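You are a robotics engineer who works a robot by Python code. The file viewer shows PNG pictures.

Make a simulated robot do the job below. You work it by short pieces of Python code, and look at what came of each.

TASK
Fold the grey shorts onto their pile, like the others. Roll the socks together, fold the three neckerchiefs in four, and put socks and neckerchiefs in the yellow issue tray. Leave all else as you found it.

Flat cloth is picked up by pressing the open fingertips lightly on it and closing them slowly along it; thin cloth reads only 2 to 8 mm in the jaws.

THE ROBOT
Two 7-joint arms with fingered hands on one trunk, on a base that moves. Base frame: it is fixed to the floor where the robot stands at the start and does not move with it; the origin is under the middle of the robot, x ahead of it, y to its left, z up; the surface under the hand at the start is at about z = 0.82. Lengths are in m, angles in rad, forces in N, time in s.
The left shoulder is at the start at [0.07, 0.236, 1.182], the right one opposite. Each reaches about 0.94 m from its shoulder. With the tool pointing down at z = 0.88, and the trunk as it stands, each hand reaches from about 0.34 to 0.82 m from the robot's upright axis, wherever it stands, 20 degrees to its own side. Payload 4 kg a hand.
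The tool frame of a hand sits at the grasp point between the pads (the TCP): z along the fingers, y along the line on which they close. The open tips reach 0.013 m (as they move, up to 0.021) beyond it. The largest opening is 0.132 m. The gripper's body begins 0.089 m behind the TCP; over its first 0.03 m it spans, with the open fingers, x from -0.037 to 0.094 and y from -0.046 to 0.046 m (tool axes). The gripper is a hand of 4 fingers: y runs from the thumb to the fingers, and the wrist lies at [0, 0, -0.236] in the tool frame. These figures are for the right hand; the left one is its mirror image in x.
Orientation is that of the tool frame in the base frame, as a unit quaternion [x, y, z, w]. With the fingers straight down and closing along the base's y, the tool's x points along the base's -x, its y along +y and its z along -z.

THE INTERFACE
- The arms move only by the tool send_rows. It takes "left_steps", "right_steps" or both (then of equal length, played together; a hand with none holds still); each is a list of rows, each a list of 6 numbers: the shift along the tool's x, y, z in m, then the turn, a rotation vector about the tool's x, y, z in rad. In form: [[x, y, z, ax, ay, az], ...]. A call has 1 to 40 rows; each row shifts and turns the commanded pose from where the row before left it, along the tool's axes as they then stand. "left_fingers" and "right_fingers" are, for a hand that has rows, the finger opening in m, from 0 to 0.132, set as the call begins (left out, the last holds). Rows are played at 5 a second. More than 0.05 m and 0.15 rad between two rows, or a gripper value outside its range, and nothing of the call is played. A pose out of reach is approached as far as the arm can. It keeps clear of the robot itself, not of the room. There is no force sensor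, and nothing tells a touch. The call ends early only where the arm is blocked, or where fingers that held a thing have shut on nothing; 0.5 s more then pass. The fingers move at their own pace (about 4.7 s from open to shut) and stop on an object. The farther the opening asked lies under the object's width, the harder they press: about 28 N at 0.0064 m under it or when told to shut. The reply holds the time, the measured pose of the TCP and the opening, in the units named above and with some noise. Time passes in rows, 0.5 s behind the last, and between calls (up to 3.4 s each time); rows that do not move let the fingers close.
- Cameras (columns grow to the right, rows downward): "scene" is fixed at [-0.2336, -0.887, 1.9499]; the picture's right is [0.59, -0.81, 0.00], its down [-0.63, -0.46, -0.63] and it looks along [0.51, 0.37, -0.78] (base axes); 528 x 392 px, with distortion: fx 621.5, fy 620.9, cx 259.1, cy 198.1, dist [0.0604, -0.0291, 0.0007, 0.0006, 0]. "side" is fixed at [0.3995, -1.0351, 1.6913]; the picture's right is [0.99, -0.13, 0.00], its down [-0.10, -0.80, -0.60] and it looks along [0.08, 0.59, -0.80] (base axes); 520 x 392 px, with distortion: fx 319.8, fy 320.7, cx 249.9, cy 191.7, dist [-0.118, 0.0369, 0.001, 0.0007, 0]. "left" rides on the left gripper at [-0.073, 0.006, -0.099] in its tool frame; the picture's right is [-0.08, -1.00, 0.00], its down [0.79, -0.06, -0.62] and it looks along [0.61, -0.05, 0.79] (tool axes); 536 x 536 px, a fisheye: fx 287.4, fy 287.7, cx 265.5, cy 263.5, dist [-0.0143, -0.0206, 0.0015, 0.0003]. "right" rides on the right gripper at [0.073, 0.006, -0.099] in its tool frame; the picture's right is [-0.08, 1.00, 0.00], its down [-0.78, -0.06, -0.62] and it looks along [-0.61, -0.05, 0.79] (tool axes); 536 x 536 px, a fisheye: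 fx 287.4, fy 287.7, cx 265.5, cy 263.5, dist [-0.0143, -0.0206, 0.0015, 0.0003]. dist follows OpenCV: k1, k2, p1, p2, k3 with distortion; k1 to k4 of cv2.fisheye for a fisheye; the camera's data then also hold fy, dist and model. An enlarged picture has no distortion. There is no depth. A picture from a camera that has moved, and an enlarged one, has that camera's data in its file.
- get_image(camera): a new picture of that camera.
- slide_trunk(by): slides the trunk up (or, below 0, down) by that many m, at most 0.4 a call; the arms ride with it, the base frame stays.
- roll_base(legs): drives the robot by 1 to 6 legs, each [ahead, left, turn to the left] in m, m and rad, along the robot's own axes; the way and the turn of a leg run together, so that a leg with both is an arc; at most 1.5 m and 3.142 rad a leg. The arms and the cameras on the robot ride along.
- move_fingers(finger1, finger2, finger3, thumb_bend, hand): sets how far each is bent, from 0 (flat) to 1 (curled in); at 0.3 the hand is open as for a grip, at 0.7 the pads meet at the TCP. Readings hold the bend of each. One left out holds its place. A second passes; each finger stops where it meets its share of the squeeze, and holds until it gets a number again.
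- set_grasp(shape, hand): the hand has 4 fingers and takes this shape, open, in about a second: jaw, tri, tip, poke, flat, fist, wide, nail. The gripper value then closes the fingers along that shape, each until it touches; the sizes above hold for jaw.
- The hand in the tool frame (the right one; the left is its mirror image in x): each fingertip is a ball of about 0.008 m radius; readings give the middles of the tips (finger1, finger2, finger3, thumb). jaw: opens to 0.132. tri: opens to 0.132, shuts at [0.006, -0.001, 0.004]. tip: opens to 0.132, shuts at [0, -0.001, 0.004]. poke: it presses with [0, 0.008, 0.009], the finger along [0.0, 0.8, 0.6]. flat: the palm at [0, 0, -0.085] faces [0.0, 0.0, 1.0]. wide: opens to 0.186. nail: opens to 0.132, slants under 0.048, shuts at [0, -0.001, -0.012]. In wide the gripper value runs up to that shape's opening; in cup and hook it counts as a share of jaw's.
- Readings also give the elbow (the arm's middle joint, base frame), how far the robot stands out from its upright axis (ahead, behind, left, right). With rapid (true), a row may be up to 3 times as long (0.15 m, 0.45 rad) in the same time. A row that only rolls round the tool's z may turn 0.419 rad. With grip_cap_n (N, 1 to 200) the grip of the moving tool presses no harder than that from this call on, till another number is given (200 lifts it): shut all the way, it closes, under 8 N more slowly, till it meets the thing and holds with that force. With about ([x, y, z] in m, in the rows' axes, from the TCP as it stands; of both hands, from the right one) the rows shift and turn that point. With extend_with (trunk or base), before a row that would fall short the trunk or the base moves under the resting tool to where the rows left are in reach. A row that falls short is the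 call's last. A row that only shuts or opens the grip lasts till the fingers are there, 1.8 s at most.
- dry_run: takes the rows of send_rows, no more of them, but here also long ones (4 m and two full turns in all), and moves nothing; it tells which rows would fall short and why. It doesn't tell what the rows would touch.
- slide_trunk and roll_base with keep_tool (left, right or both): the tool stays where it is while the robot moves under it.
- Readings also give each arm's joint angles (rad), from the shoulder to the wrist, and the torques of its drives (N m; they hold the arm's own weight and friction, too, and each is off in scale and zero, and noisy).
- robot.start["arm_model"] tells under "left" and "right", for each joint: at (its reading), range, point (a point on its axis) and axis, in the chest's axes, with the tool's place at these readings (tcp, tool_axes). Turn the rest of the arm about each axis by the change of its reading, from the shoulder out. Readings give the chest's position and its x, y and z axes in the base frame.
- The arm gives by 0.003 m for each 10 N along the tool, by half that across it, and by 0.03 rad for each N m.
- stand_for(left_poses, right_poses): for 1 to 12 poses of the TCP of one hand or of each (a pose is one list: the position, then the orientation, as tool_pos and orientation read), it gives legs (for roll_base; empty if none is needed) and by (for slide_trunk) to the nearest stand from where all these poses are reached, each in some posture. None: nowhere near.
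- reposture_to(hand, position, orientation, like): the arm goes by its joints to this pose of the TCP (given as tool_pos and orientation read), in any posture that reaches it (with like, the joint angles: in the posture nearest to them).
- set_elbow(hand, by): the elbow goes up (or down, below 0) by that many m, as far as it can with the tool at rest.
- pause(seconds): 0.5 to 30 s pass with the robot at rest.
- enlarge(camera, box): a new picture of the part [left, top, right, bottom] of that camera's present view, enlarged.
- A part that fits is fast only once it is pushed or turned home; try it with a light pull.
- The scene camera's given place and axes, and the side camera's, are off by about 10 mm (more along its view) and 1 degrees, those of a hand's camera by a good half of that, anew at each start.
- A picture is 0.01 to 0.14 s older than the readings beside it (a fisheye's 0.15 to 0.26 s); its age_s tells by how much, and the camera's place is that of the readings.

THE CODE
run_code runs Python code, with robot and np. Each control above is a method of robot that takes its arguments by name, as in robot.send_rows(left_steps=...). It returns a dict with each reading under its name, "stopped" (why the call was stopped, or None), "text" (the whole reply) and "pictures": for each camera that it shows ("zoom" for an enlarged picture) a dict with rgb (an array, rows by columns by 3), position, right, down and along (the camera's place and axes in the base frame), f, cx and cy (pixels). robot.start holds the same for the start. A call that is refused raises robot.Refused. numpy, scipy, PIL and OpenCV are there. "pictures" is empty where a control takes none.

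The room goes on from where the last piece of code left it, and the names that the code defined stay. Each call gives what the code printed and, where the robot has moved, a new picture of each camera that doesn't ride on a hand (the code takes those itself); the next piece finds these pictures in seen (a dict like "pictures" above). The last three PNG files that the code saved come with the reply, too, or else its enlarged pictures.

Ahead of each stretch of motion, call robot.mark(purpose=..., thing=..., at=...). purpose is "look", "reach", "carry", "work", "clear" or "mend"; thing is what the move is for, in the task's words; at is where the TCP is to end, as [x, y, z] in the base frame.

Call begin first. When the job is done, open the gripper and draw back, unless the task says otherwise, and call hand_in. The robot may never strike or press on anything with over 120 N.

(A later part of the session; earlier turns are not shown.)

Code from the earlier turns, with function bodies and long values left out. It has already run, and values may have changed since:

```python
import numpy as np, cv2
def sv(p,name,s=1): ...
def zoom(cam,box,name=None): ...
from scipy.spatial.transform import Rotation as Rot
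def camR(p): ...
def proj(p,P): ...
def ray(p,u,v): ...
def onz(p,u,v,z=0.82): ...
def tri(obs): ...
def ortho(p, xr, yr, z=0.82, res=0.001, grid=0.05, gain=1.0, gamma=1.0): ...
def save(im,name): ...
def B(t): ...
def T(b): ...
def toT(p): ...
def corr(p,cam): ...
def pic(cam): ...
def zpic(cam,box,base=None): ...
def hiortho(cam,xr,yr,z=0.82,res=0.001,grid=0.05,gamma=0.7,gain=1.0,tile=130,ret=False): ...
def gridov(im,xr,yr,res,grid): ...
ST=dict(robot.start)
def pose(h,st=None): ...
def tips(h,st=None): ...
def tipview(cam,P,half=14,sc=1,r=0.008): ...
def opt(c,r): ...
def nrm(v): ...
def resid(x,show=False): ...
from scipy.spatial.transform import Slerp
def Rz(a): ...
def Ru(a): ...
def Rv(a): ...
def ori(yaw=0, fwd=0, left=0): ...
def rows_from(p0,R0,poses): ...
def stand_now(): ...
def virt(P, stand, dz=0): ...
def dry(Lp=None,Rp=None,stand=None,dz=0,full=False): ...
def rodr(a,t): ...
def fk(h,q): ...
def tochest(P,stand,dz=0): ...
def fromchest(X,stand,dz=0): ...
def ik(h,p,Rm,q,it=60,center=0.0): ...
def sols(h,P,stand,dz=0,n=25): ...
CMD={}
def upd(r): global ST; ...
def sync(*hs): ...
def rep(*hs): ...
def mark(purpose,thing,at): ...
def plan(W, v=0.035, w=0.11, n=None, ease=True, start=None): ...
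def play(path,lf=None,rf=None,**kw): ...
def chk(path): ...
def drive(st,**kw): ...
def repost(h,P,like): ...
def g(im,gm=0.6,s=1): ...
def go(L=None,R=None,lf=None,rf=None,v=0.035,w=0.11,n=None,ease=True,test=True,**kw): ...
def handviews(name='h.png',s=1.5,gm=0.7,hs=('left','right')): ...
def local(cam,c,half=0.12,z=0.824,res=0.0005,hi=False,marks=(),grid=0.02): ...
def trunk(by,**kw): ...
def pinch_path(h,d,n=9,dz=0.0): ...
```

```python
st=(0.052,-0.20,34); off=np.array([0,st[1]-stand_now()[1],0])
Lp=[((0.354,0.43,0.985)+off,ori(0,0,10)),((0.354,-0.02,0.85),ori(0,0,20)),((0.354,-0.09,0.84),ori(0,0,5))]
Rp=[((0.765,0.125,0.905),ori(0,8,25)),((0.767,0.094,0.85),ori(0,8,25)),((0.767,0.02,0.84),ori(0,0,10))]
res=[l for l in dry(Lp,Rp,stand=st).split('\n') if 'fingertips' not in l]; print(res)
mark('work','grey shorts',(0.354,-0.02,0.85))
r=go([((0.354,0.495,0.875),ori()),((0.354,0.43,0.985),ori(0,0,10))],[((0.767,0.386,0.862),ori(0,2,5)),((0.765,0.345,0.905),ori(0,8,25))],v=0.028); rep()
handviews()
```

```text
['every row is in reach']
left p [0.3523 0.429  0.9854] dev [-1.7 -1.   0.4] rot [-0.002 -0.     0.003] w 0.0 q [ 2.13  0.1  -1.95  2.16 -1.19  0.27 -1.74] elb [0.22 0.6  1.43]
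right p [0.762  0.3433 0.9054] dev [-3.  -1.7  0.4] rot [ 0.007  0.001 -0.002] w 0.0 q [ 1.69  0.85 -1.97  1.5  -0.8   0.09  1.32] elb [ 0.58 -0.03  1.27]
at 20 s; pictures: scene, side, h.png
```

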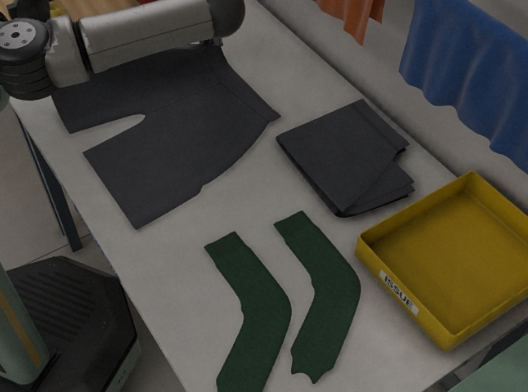

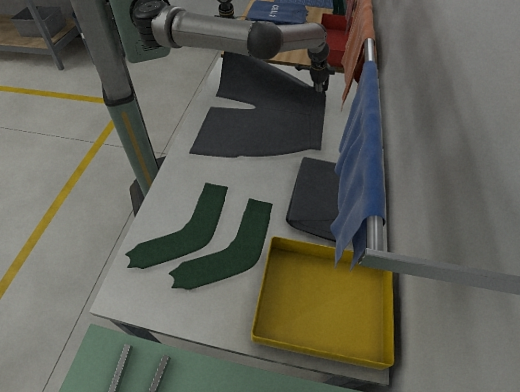

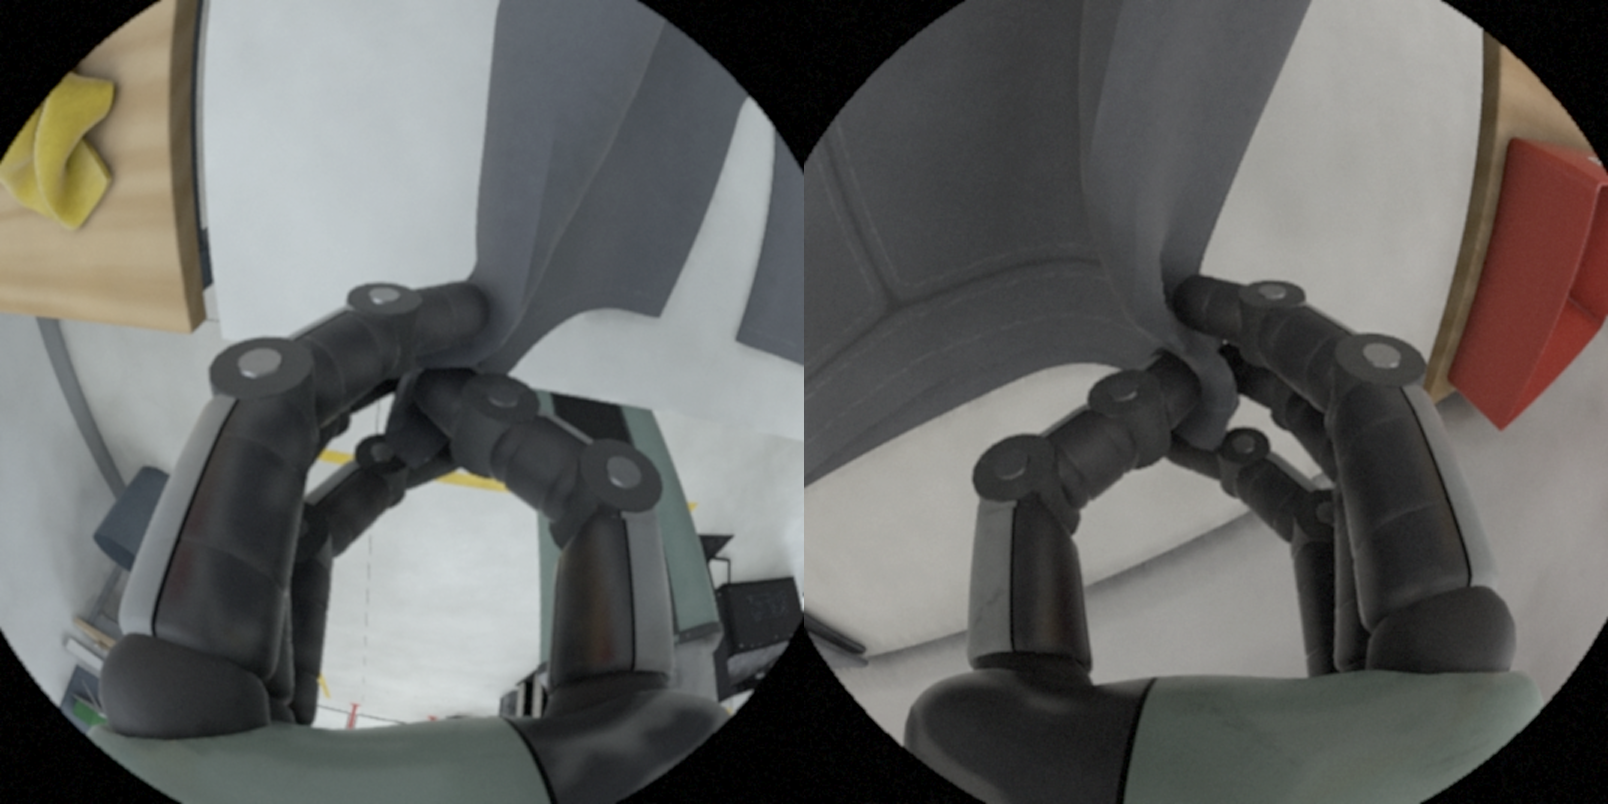

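```python
s=stand_now(); r=drive((s[0],s[1]-0.215,s[2])); rep()
s=stand_now(); r=drive((s[0],-0.20,s[2]),keep_tool='right'); rep()
handviews()
```

```text
stand [ 0.0533 -0.0279 33.951 ]
left p [0.3532 0.2141 0.9857] dev [0. 0. 0.] rot [0. 0. 0.] w 0.0 q [ 2.13  0.1  -1.95  2.16 -1.19  0.27 -1.75] elb [0.22 0.38 1.43]
right p [0.7627 0.1305 0.9054] dev [0. 0. 0.] rot [0. 0. 0.] w 0.0 q [ 1.69  0.85 -1.97  1.5  -0.8   0.09  1.32] elb [ 0.58 -0.24  1.27]
stand [ 0.0543 -0.2005 33.7791]
left p [0.3559 0.0428 0.9855] dev [0. 0. 0.] rot [0. 0. 0.] w 0.0 q [ 2.13  0.09 -1.95  2.15 -1.19  0.26 -1.74] elb [0.23 0.21 1.43]
right p [0.7635 0.131  0.9056] dev [0. 0. 0.] rot [0. 0. 0.] w 0.0 q [ 1.6   0.35 -1.92  0.98 -0.83  0.2   1.38] elb [ 0.57 -0.24  1.25]
at 26 s; pictures: scene, side, h.png
```

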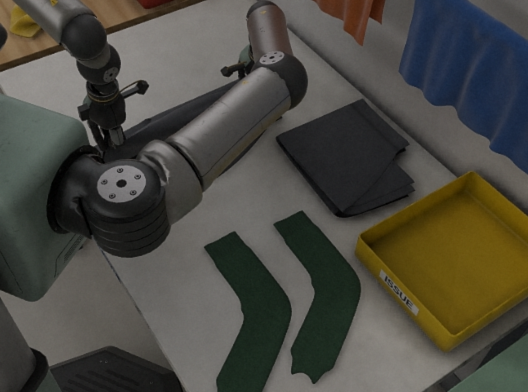

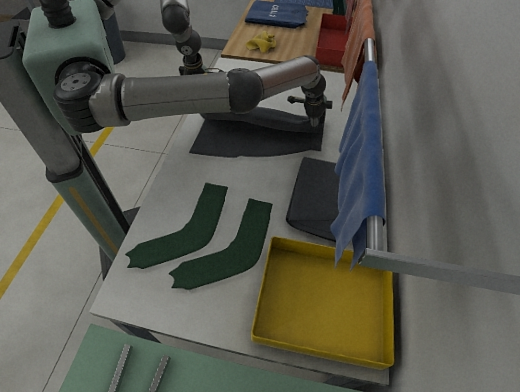

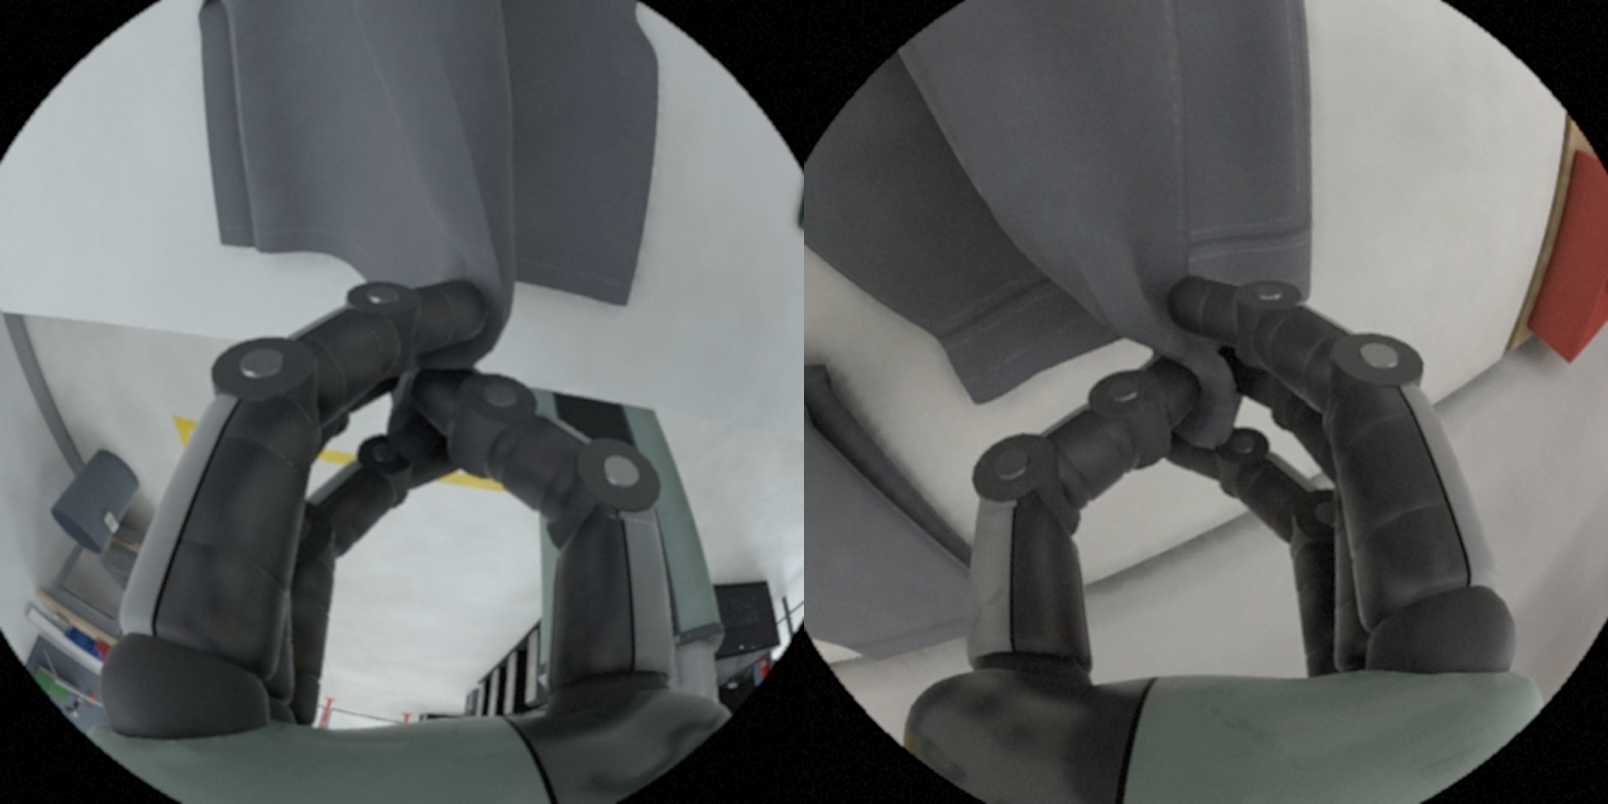

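```python
r=go([((0.355,0.005,0.92),ori(0,0,16)),((0.355,-0.018,0.85),ori(0,0,20))],[((0.766,0.108,0.878),ori(0,5,27)),((0.768,0.094,0.85),ori(0,0,30))],v=0.028); rep()
handviews()
def top(cam='side',xr=(0.25,0.9),yr=(-0.2,0.4),z=0.826,res=0.0008,grid=0.05,tile=110): return hiortho(cam,xr,yr,z=z,res=res,grid=grid,tile=tile)
save(np.hstack([top('side'),top('left')]),'a.png')
```

```text
left p [ 0.3555 -0.0175  0.8514] dev [0.5 0.5 1.4] rot [-0.004 -0.002 -0.001] w 0.0 q [ 1.86 -0.35 -2.13  1.92 -1.22  0.05 -1.54] elb [0.32 0.09 1.33]
right p [0.7673 0.094  0.8507] dev [-0.7  0.   0.7] rot [-0.002  0.001 -0.003] w 0.0 q [ 1.48  0.43 -1.91  0.91 -0.72  0.36  1.25] elb [ 0.58 -0.27  1.22]
at 28 s; pictures: scene, side, h.png, a.png
```

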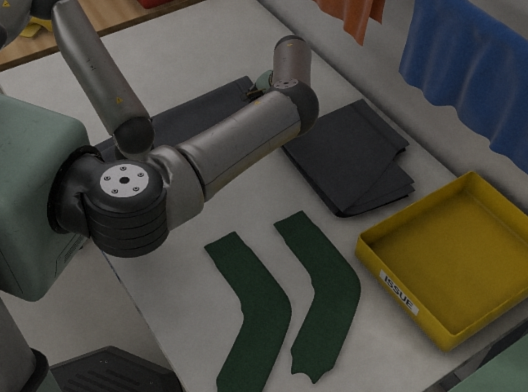

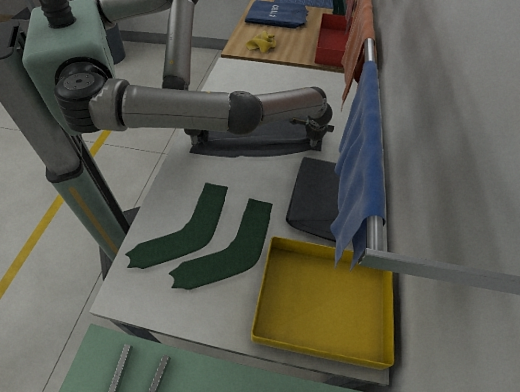

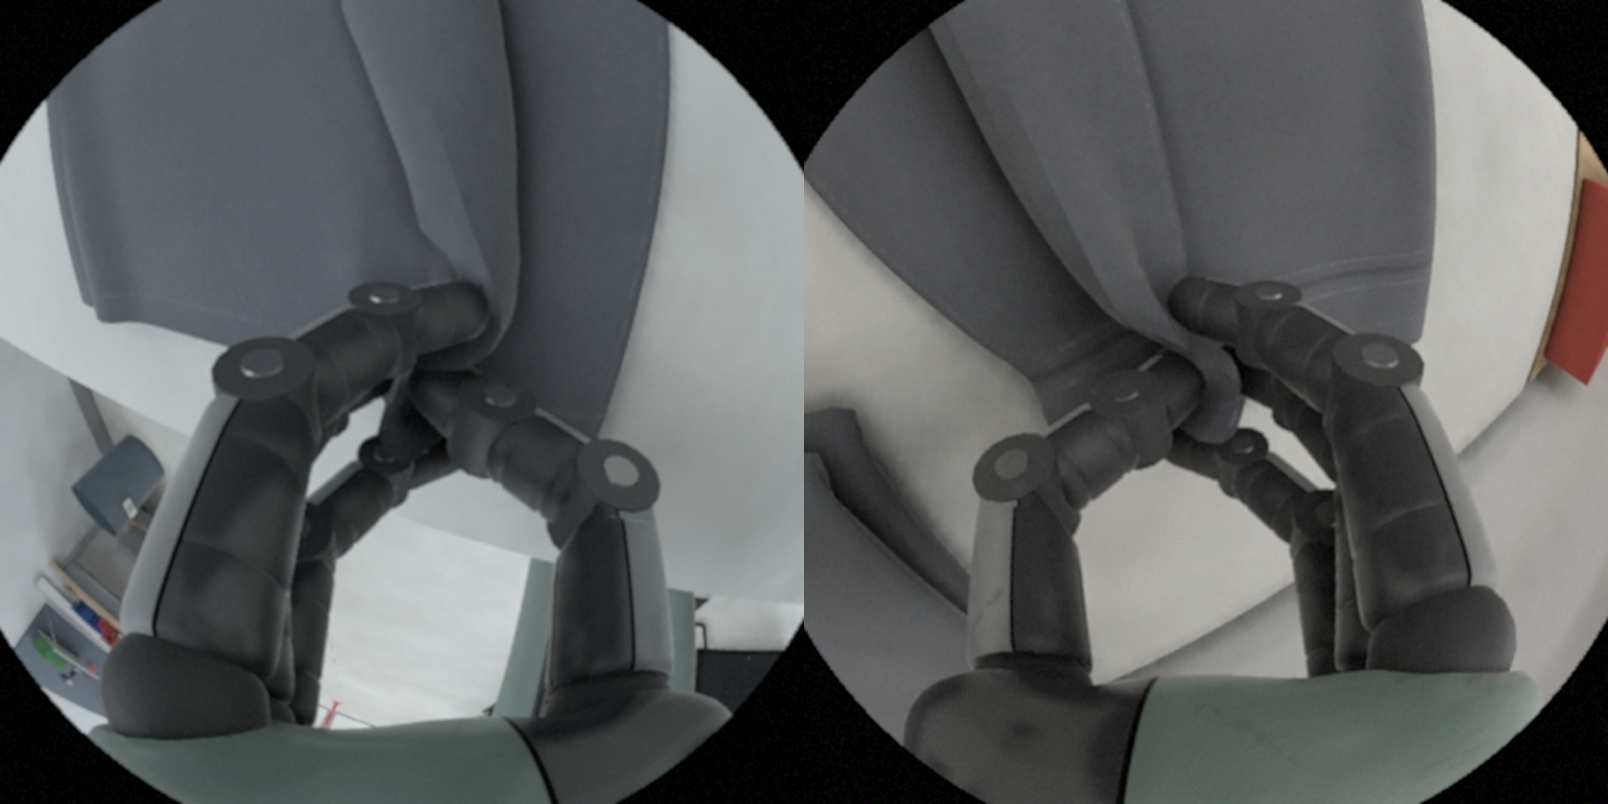

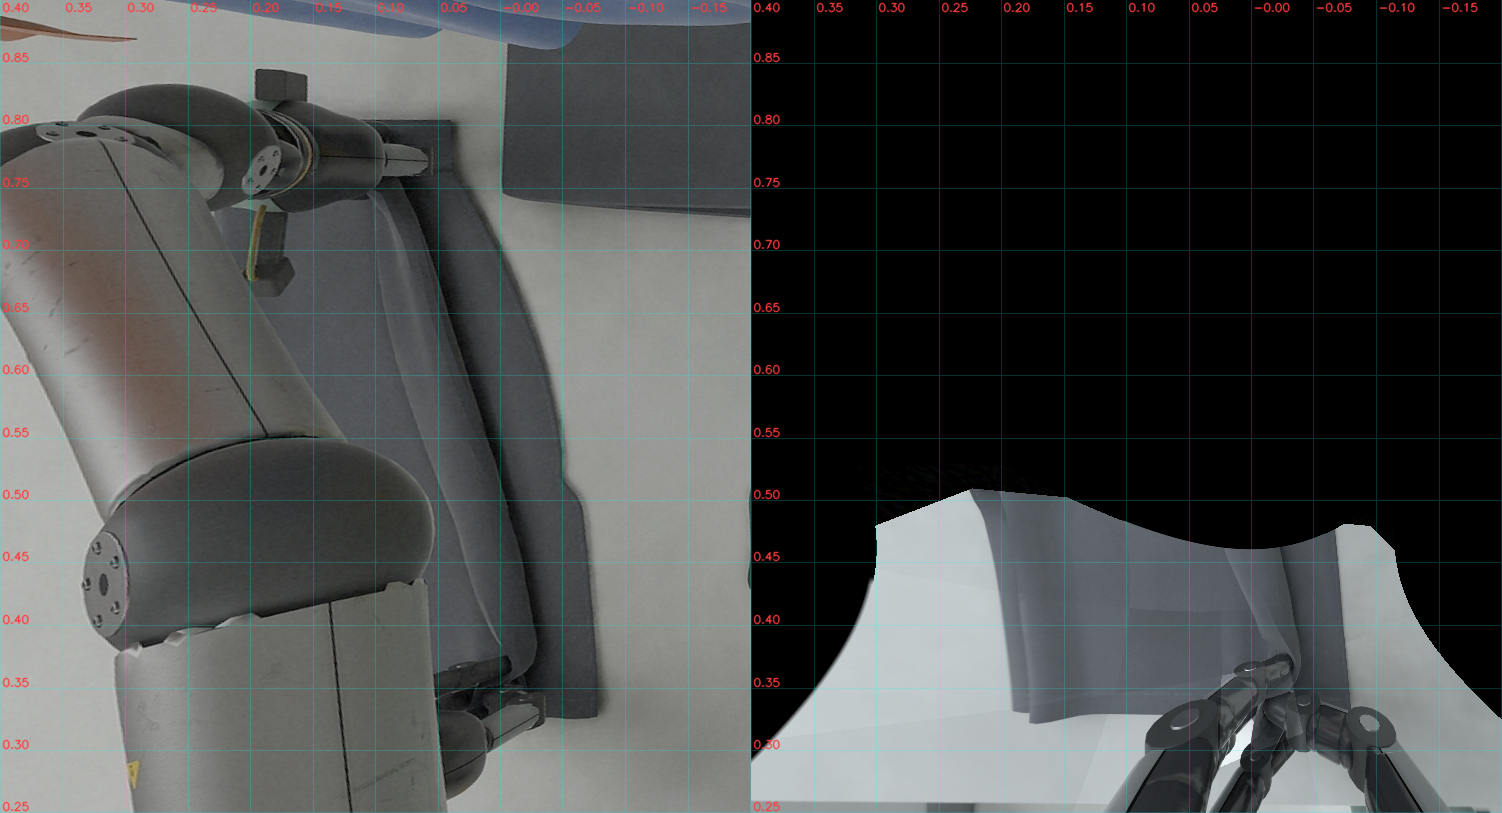

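```python
mark('work','grey shorts',(0.355,-0.05,0.85))
r=go([((0.355,-0.048,0.849),ori(0,0,8))],[((0.768,0.064,0.85),ori(0,0,20))],lf=0.05,rf=0.05,n=9,ease=False); rep()
handviews()
save(np.hstack([top('side'),top('right')]),'a.png')
```

```text
left p [ 0.3549 -0.0475  0.8493] dev [-0.1  0.5  0.3] rot [0.001 0.    0.002] w 0.0499 q [ 1.79 -0.2  -2.06  1.97 -1.14 -0.   -1.62] elb [0.31 0.14 1.31]
right p [0.7684 0.064  0.8502] dev [ 0.4 -0.   0.2] rot [ 0.003 -0.003 -0.001] w 0.0515 q [ 1.54  0.37 -1.99  0.86 -0.87  0.38  1.24] elb [ 0.58 -0.25  1.23]
at 31 s; pictures: scene, side, h.png, a.png
```

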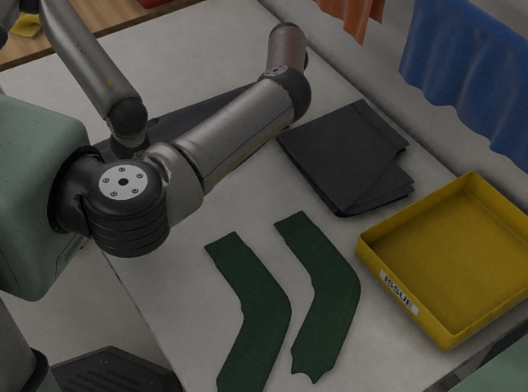

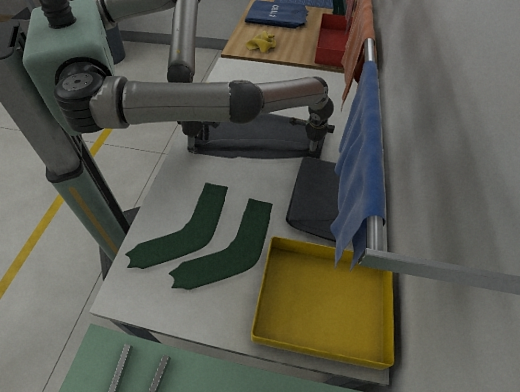

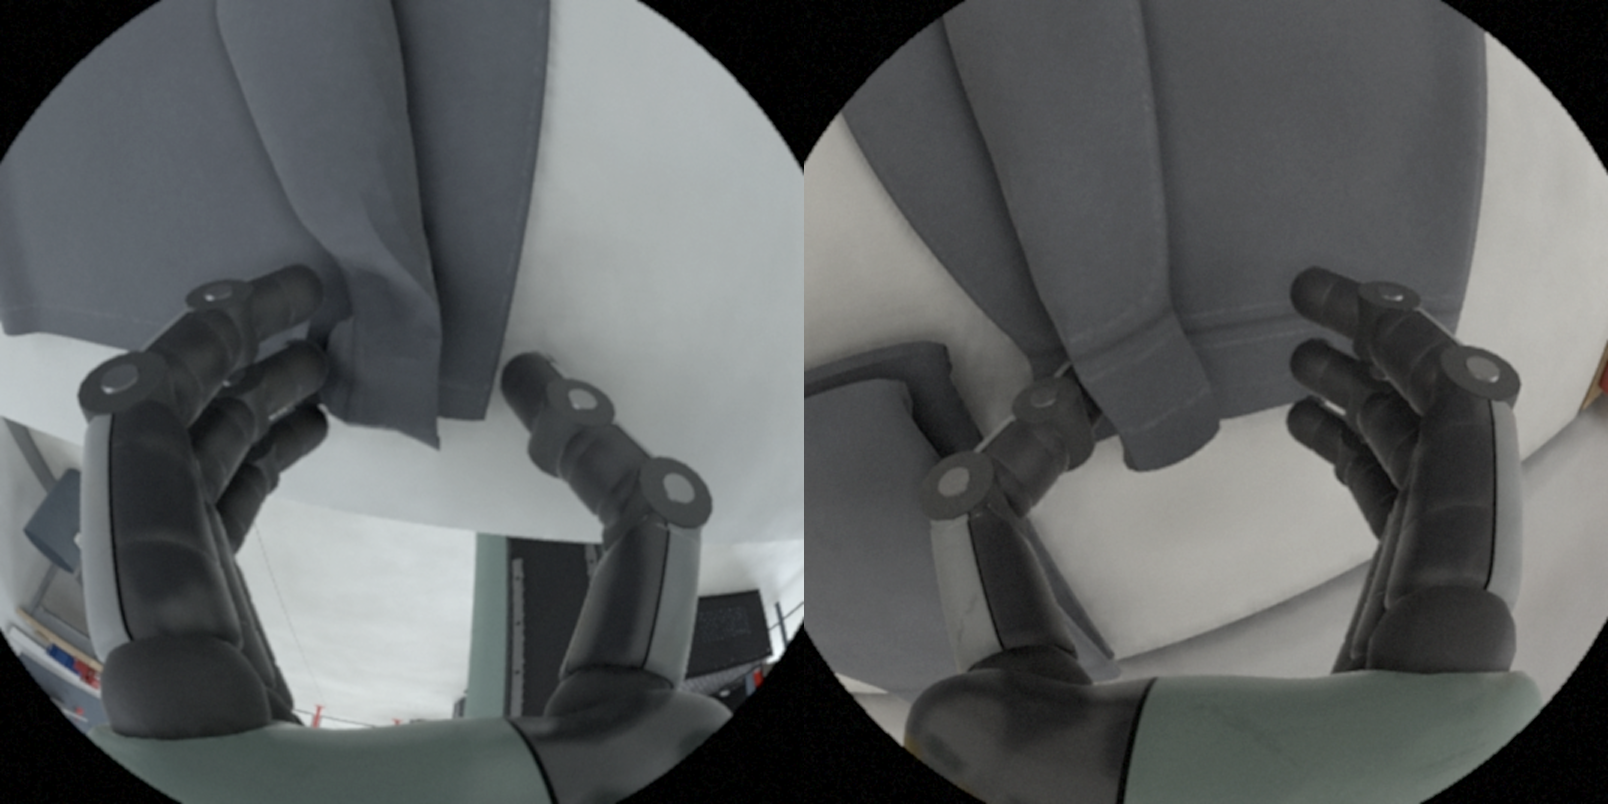

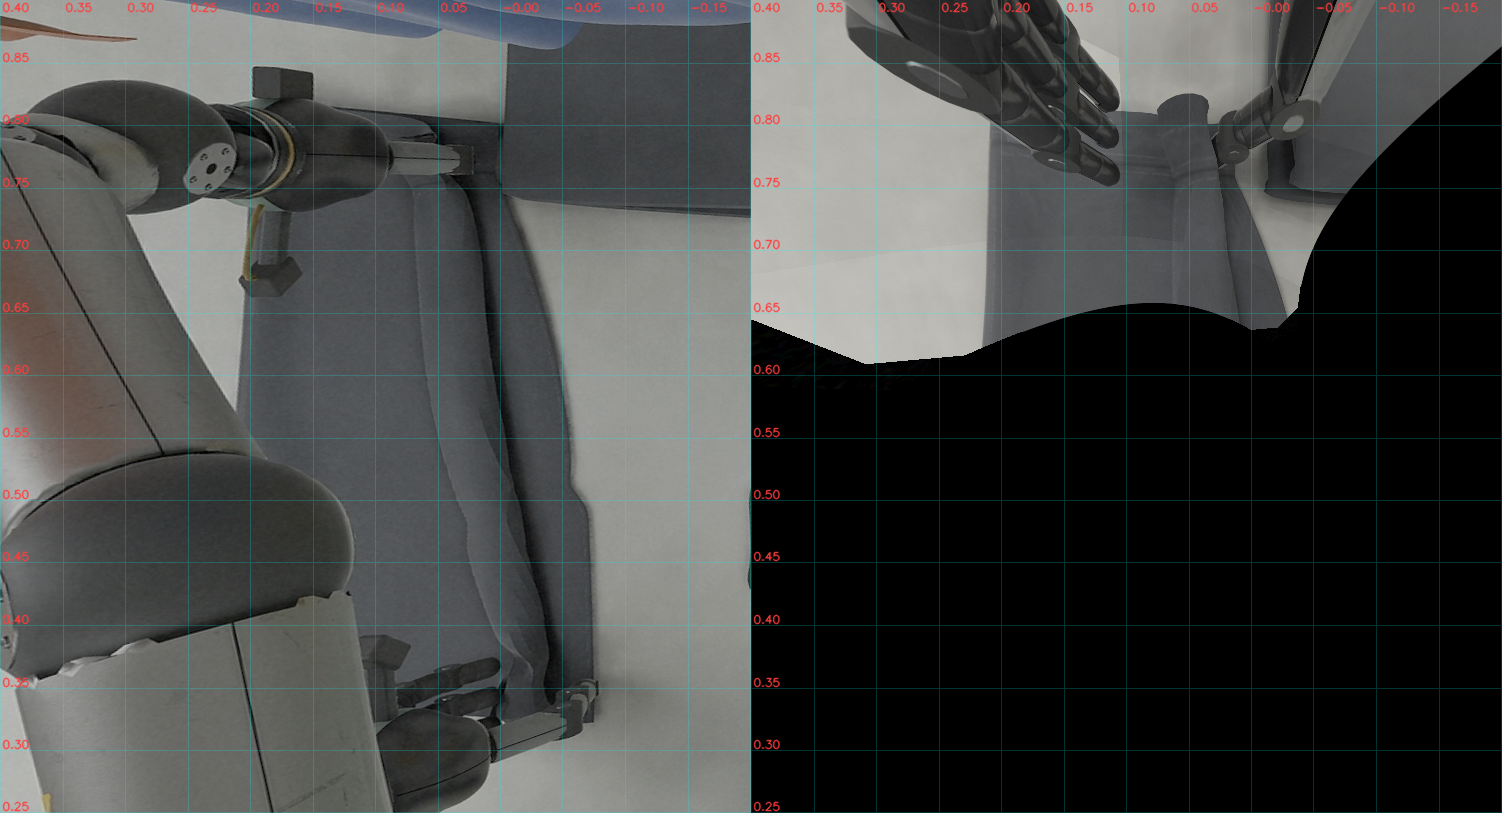

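```python
a=zpic('side',[180,110,335,175]); b=zpic('left',[130,60,400,330],robot.get_image(camera='left')['pictures']['left']); c=zpic('right',[110,90,380,360],robot.get_image(camera='right')['pictures']['right'])
save(g(a['rgb'],0.55,2.6),'a.png'); save(np.hstack([g(b['rgb'],0.6,1.5),g(c['rgb'],0.6,1.5)]),'b.png')
print(tips('left'),tips('right'))
```

```text
[[ 0.3784 -0.0141  0.849 ]
 [ 0.3556 -0.0146  0.8489]
 [ 0.3317 -0.0142  0.8492]
 [ 0.3549 -0.0803  0.8415]] [[0.7456 0.0962 0.8564]
 [0.7687 0.0964 0.8567]
 [0.7913 0.097  0.8564]
 [0.7682 0.0315 0.8337]]
at 31 s; pictures: a.png, b.png
```

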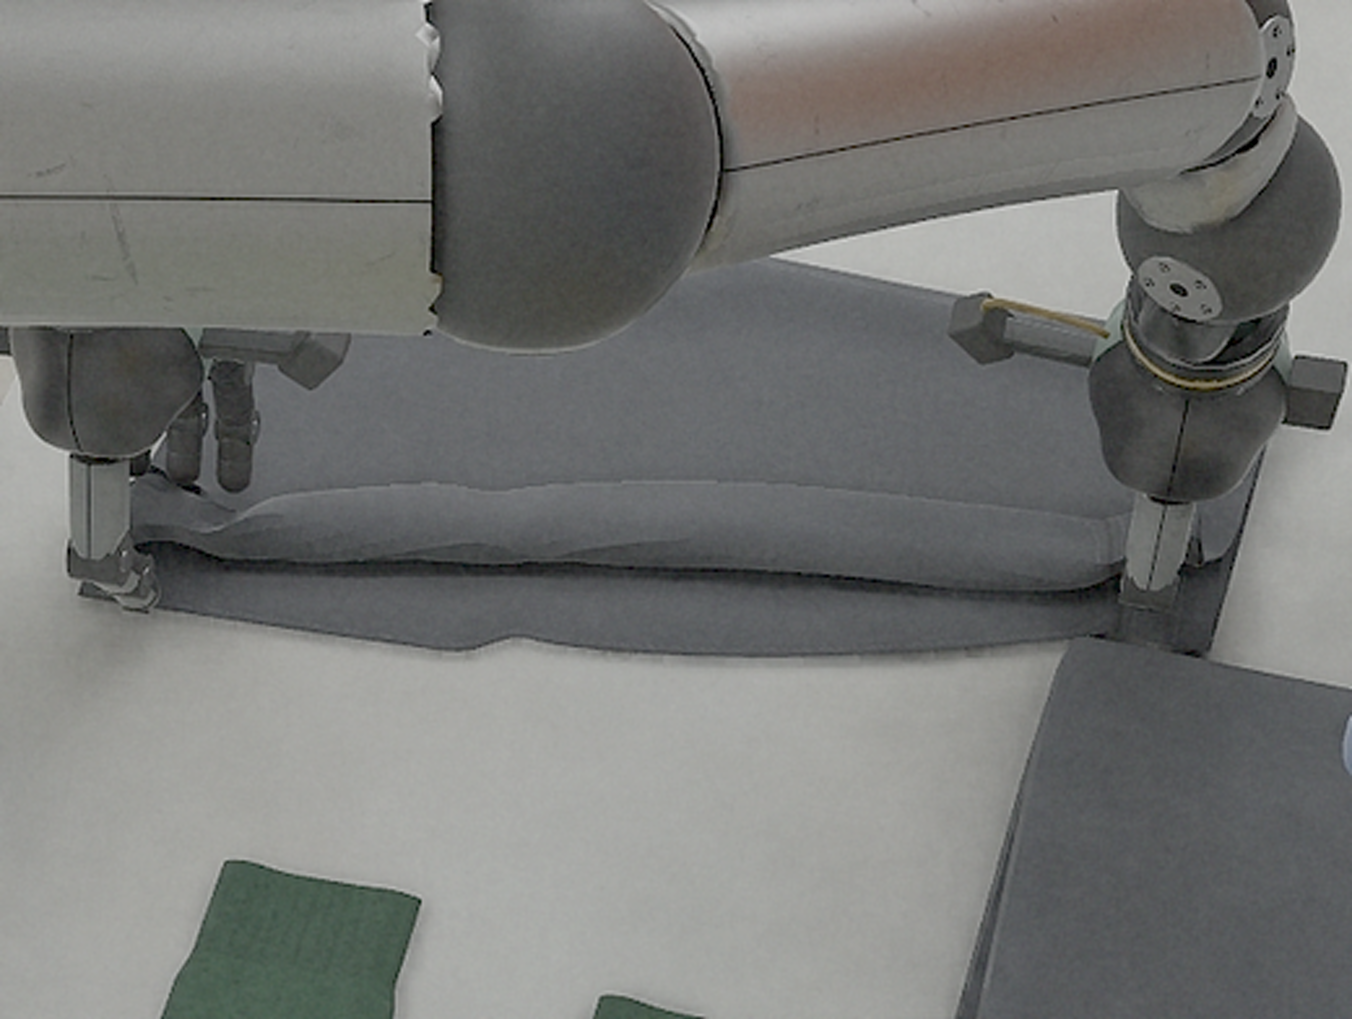

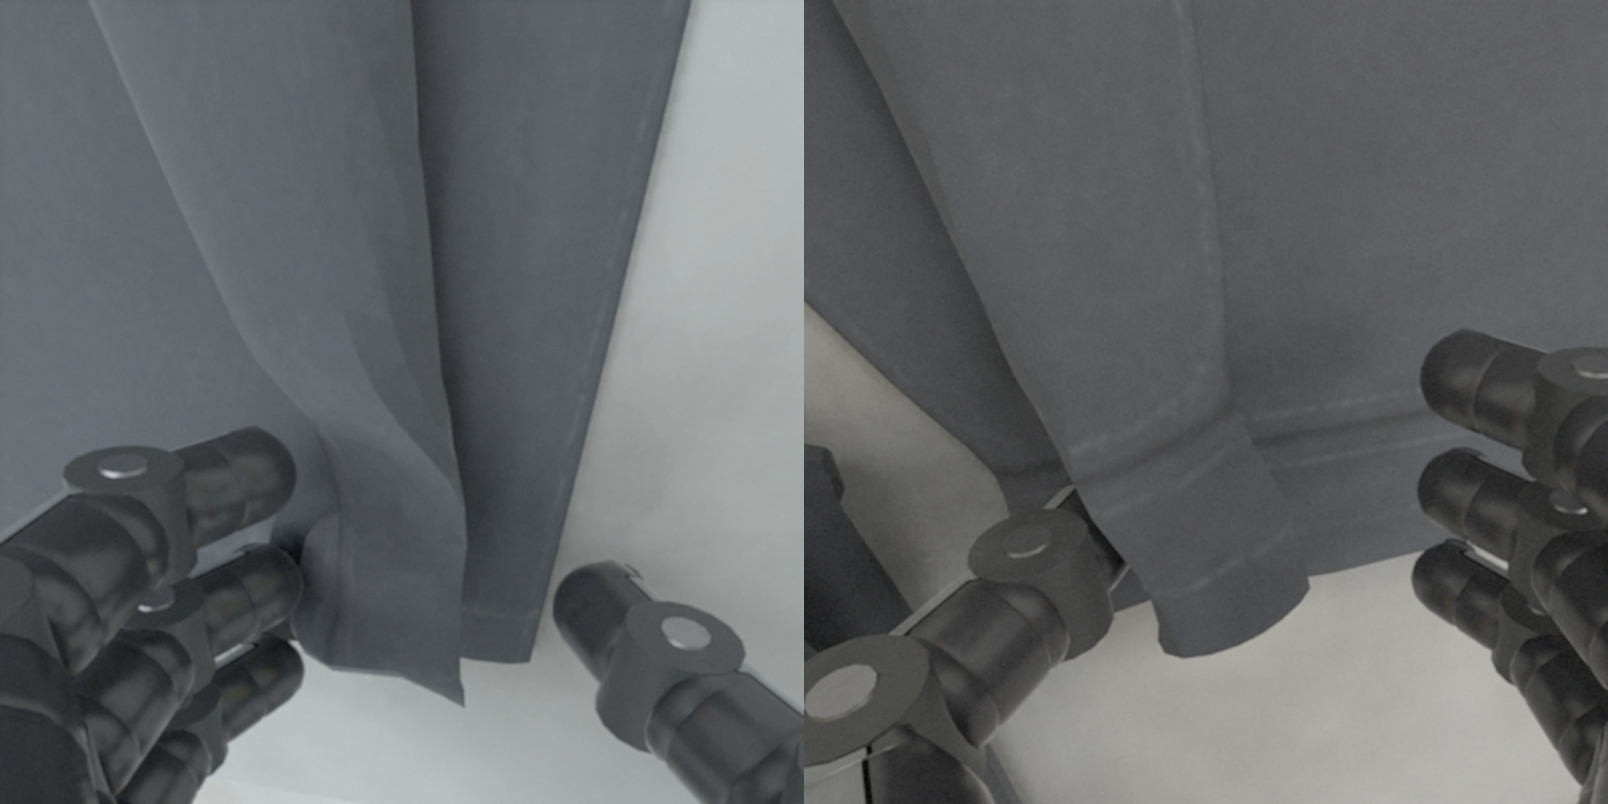

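```python
mark('work','grey shorts',(0.358,-0.12,0.85))
r=go([((0.358,-0.040,0.8495),ori(0,0,-8))],[((0.766,0.046,0.855),ori(0,0,-12))],rf=0.08,n=6); 
print(tips('left'),tips('right'))
r=go([((0.358,-0.118,0.8495),ori(0,0,-8))],[((0.763,-0.042,0.855),ori(0,0,-12))],v=0.012); rep()
handviews()
save(g(zpic('side',[180,110,335,175])['rgb'],0.55,2.6),'a.png')
```

```text
[[ 0.3813 -0.0072  0.8399]
 [ 0.3585 -0.0077  0.8398]
 [ 0.3346 -0.0071  0.8399]
 [ 0.3577 -0.0729  0.8509]] [[ 0.7447  0.0944  0.8405]
 [ 0.7678  0.094   0.8395]
 [ 0.7898  0.0952  0.8393]
 [ 0.7676 -0.0005  0.8617]]
left p [ 0.3574 -0.118   0.848 ] dev [-0.6 -0.  -1.5] rot [-0.001 -0.001 -0.   ] w 0.0499 q [ 1.7  -0.11 -2.    1.97 -0.98 -0.03 -1.7 ] elb [0.3  0.17 1.29]
right p [ 0.7639 -0.0409  0.8549] dev [ 0.9  1.1 -0.1] rot [0.001 0.004 0.   ] w 0.0814 q [ 1.17  0.11 -0.04  0.32 -1.33 -1.67  0.27] elb [ 0.54 -0.2   1.15]
at 38 s; pictures: scene, side, h.png, a.png
```

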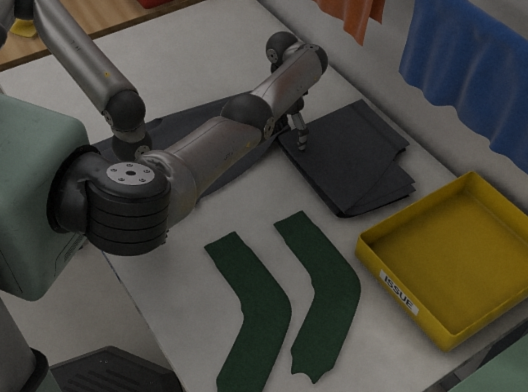

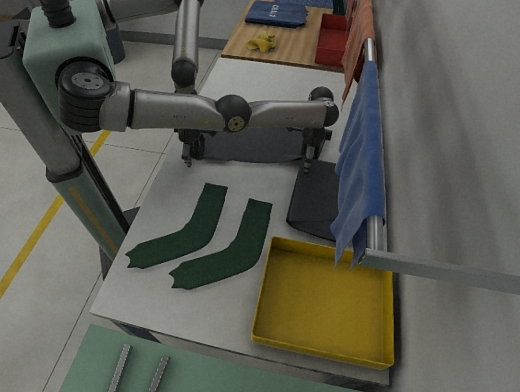

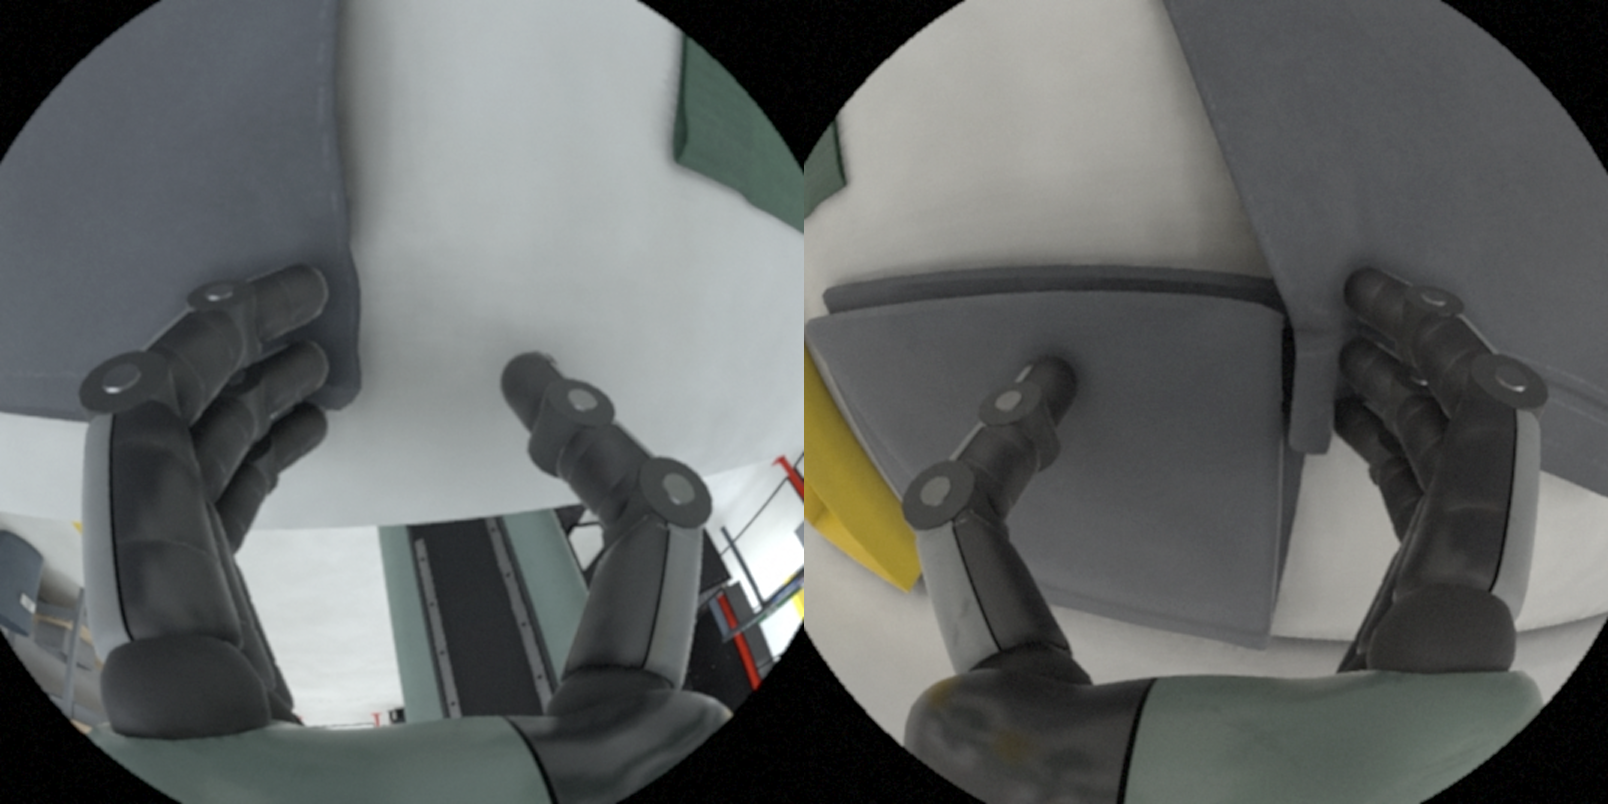

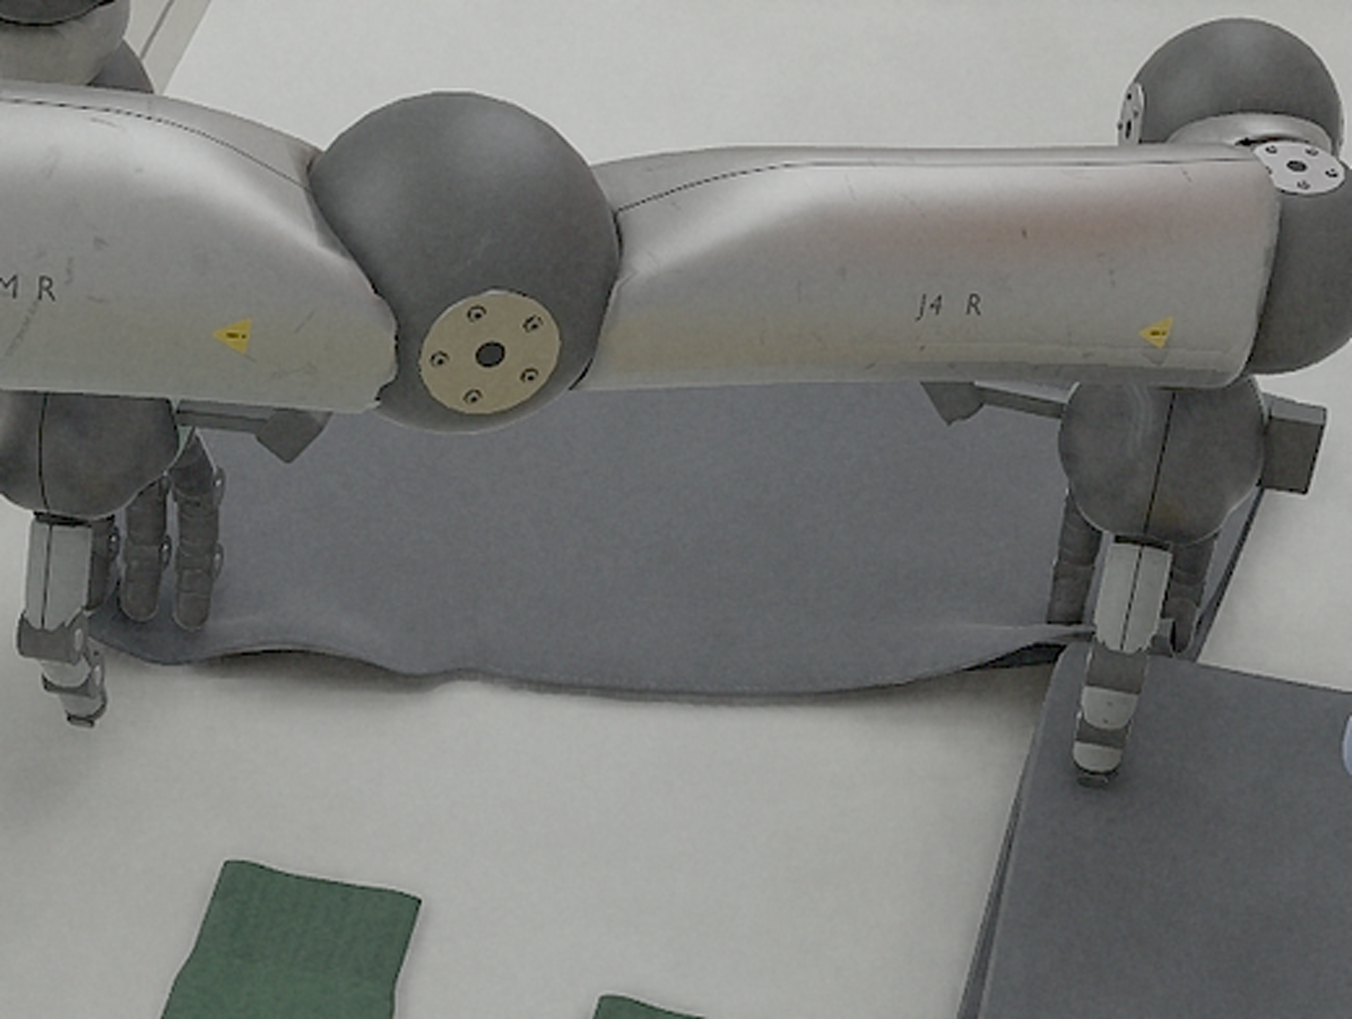

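```python
def track(h,Ps,stand,dz,q,center=0.15,sub=4):
    out=[];prev=None
    for P in Ps:
        seq=[P] if prev is None else [((1-s)*np.asarray(prev[0])+s*np.asarray(P[0]),Slerp([0,1],Rot.from_matrix([prev[1],P[1]]))(s).as_matrix()) for s in np.linspace(0,1,sub+1)[1:]]
        for Q in seq: q,e,J=ik(h,*tochest(Q,stand,dz),q,it=30,center=center)
        prev=P; out.append((q.round(2).tolist(),round(e,3),fromchest(J[3],stand,dz).round(2).tolist()))
    return out
def dznow(): return ST['chest position'][2]-1.1814
print(dznow())
def seqs(yaw,vl,vr):
    return [((0.53,vl,0.93),ori(yaw)),((0.53,vl,0.833),ori(yaw)),((0.53,vl,1.0),ori(yaw,30)),((0.6,(vl+vr)/2,1.12),ori(yaw,70)),((1.0,vr,1.10),ori(yaw,88)),((0.87,vr,0.97),ori(yaw,70)),((0.745,vr,0.865),ori(yaw,45))]
for st in((0.06,-0.12,0),(0.07,-0.15,0)):
  for yl,yr in((90,90),(-90,-90)):
    print(st,yl,[l for l in dry(seqs(yl,0.19,-0.04),seqs(yr,-0.04,-0.27),stand=st).split('\n') if 'fingertips' not in l])
st=(0.07,-0.15,0)
for yaw in(90,-90):
    for h,a,b in(('left',0.19,-0.04),('right',-0.04,-0.27)):
        print(h,yaw)
        for o in track(h,[virt(pose(h),tuple(stand_now()))]+seqs(yaw,a,b),st,dznow(),ST[h+'_joint angles'])[1:]: print('   ',o)
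```

```text
0.0734999999999999
(0.06, -0.12, 0) 90 ['left hand would fall short: row 4 (row 4: joint 4 at its end (1 is at the shoulder); short by 0.143 m and 0.559 rad; another posture of the arm reaches the last pose; with extend_with the robot looks for a place from which the rows are in reach)', 'right hand would fall short: row 1, 2, 3, 4 (row 1: joint 6 at its end (1 is at the shoulder); short by 0.345 m and 1.815 rad; another posture of the arm reaches the last pose; with extend_with the robot looks for a place from which the rows are in reach)']
(0.06, -0.12, 0) -90 ['left hand would fall short: row 1, 2, 3, 4, 5, 6, 7 (row 1: joint 3, 7 at its end (1 is at the shoulder); short by 0.118 m and 0.262 rad; another posture of the arm reaches the last pose; with extend_with the robot looks for a place from which the rows are in reach)', 'right hand would fall short: row 1, 2, 3, 4 (row 1: joint 6 at its end (1 is at the shoulder); short by 0.353 m and 0.873 rad; another posture of the arm reaches the last pose; with extend_with the robot looks for a place from which the rows are in reach)']
(0.07, -0.15, 0) 90 ['left hand would fall short: row 4, 5 (row 4: joint 4 at its end (1 is at the shoulder); short by 0.147 m and 0.576 rad; another posture of the arm reaches the last pose; with extend_with the robot looks for a place from which the rows are in reach)', 'right hand would fall short: row 1, 2, 3, 4 (row 1: joint 6 at its end (1 is at the shoulder); short by 0.371 m and 1.833 rad; another posture of the arm reaches the last pose; with extend_with the robot looks for a place from which the rows are in reach)']
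(0.07, -0.15, 0) -90 ['left hand would fall short: row 1, 2, 3, 4, 5, 6, 7 (row 1: joint 3, 7 at its end (1 is at the shoulder); short by 0.136 m and 0.279 rad; another posture of the arm reaches the last pose; with extend_with the robot looks for a place from which the rows are in reach)', 'right hand would fall short: row 1, 2, 3, 4 (row 1: joint 6 at its end (1 is at the shoulder); short by 0.38 m and 0.873 rad; another posture of the arm reaches the last pose; with extend_with the robot looks for a place from which the rows are in reach)']
left 90
    ([1.76, 1.1, -1.83, 1.98, -1.45, 0.04, -0.7], np.float64(0.0), [0.32, 0.38, 1.28])
    ([1.44, 1.07, -1.74, 1.87, -1.32, -0.14, -0.79], np.float64(0.0), [0.33, 0.37, 1.22])
    ([1.47, 1.43, -1.34, 2.44, -1.38, -0.34, -0.61], np.float64(0.0), [0.22, 0.42, 1.25])
    ([1.68, 1.0, -1.59, 2.51, -1.47, -1.11, -0.11], np.float64(0.031), [0.35, 0.36, 1.27])
    ([1.32, 0.3, -1.59, 0.97, 0.28, -0.66, -1.72], np.float64(0.0), [0.47, 0.16, 1.17])
    ([1.14, 0.54, -1.51, 1.5, 0.08, -0.96, -1.69], np.float64(0.0), [0.43, 0.24, 1.12])
    ([0.88, 0.56, -1.13, 1.69, -0.76, -1.1, -1.27], np.float64(0.0), [0.39, 0.24, 1.06])
right 90
    ([1.33, -0.4, 0.05, 0.03, -1.47, -1.58, -1.28], np.float64(0.126), [0.46, -0.25, 1.2])
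    ([0.43, -0.4, -0.33, 1.18, -1.47, -1.78, -1.23], np.float64(0.077), [0.3, -0.24, 0.98])
    ([0.6, -0.03, -1.07, 2.0, 0.13, -2.01, -2.18], np.float64(0.033), [0.35, -0.35, 0.97])
    ([0.95, 0.36, -1.17, 2.33, -0.33, -1.91, -1.63], np.float64(0.0), [0.42, -0.48, 1.07])
    ([1.38, 0.32, -1.71, 0.98, 0.25, -0.68, -1.59], np.float64(0.0), [0.47, -0.47, 1.18])
    ([1.14, 0.55, -1.51, 1.51, 0.08, -0.95, -1.69], np.float64(0.0), [0.42, -0.54, 1.12])
    ([0.88, 0.58, -1.13, 1.7, -0.75, -1.08, -1.27], np.float64(0.0), [0.39, -0.55, 1.07])
left -90
    ([2.28, 0.54, -2.57, 2.32, -0.98, -0.03, -3.0], np.float64(0.125), [0.39, 0.25, 1.43])
    ([2.0, 0.49, -2.57, 2.19, -0.96, -0.22, -3.0], np.float64(0.128), [0.44, 0.23, 1.36])
    ([2.42, 0.71, -2.57, 2.51, -1.08, -0.44, -3.0], np.float64(0.081), [0.34, 0.3, 1.44])
    ([1.98, 0.86, -1.94, 2.51, -1.47, -1.1, -3.0], np.float64(0.031), [0.37, 0.33, 1.34])
    ([1.86, -0.12, -2.57, 1.08, -0.72, -0.84, -3.0], np.float64(0.092), [0.48, 0.02, 1.32])
    ([1.88, -0.02, -2.57, 1.49, -0.71, -0.85, -3.0], np.float64(0.046), [0.48, 0.06, 1.33])
    ([1.89, 0.04, -2.57, 1.72, -0.69, -0.6, -3.0], np.float64(0.028), [0.48, 0.08, 1.33])
right -90
    ([1.53, -0.4, 0.01, 0.1, -1.47, -1.57, 1.96], np.float64(0.203), [0.46, -0.25, 1.27])
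    ([0.92, -0.4, -0.28, 0.46, -1.47, -1.59, 2.03], np.float64(0.098), [0.41, -0.24, 1.08])
    ([0.53, -0.08, -0.97, 2.0, -0.09, -2.01, 1.06], np.float64(0.032), [0.33, -0.33, 0.96])
    ([1.03, 0.39, -1.27, 2.33, -0.19, -1.91, 1.48], np.float64(0.0), [0.43, -0.49, 1.09])
    ([1.16, 0.28, -1.27, 0.97, 0.33, -0.58, 1.1], np.float64(0.0), [0.46, -0.45, 1.13])
    ([0.74, 0.41, -0.96, 1.5, 0.28, -0.88, 0.79], np.float64(0.0), [0.38, -0.5, 1.02])
    ([0.43, 0.35, -0.63, 1.74, -0.17, -1.24, 0.87], np.float64(0.0), [0.3, -0.49, 0.96])
at 38 s; pictures: scene, side
```

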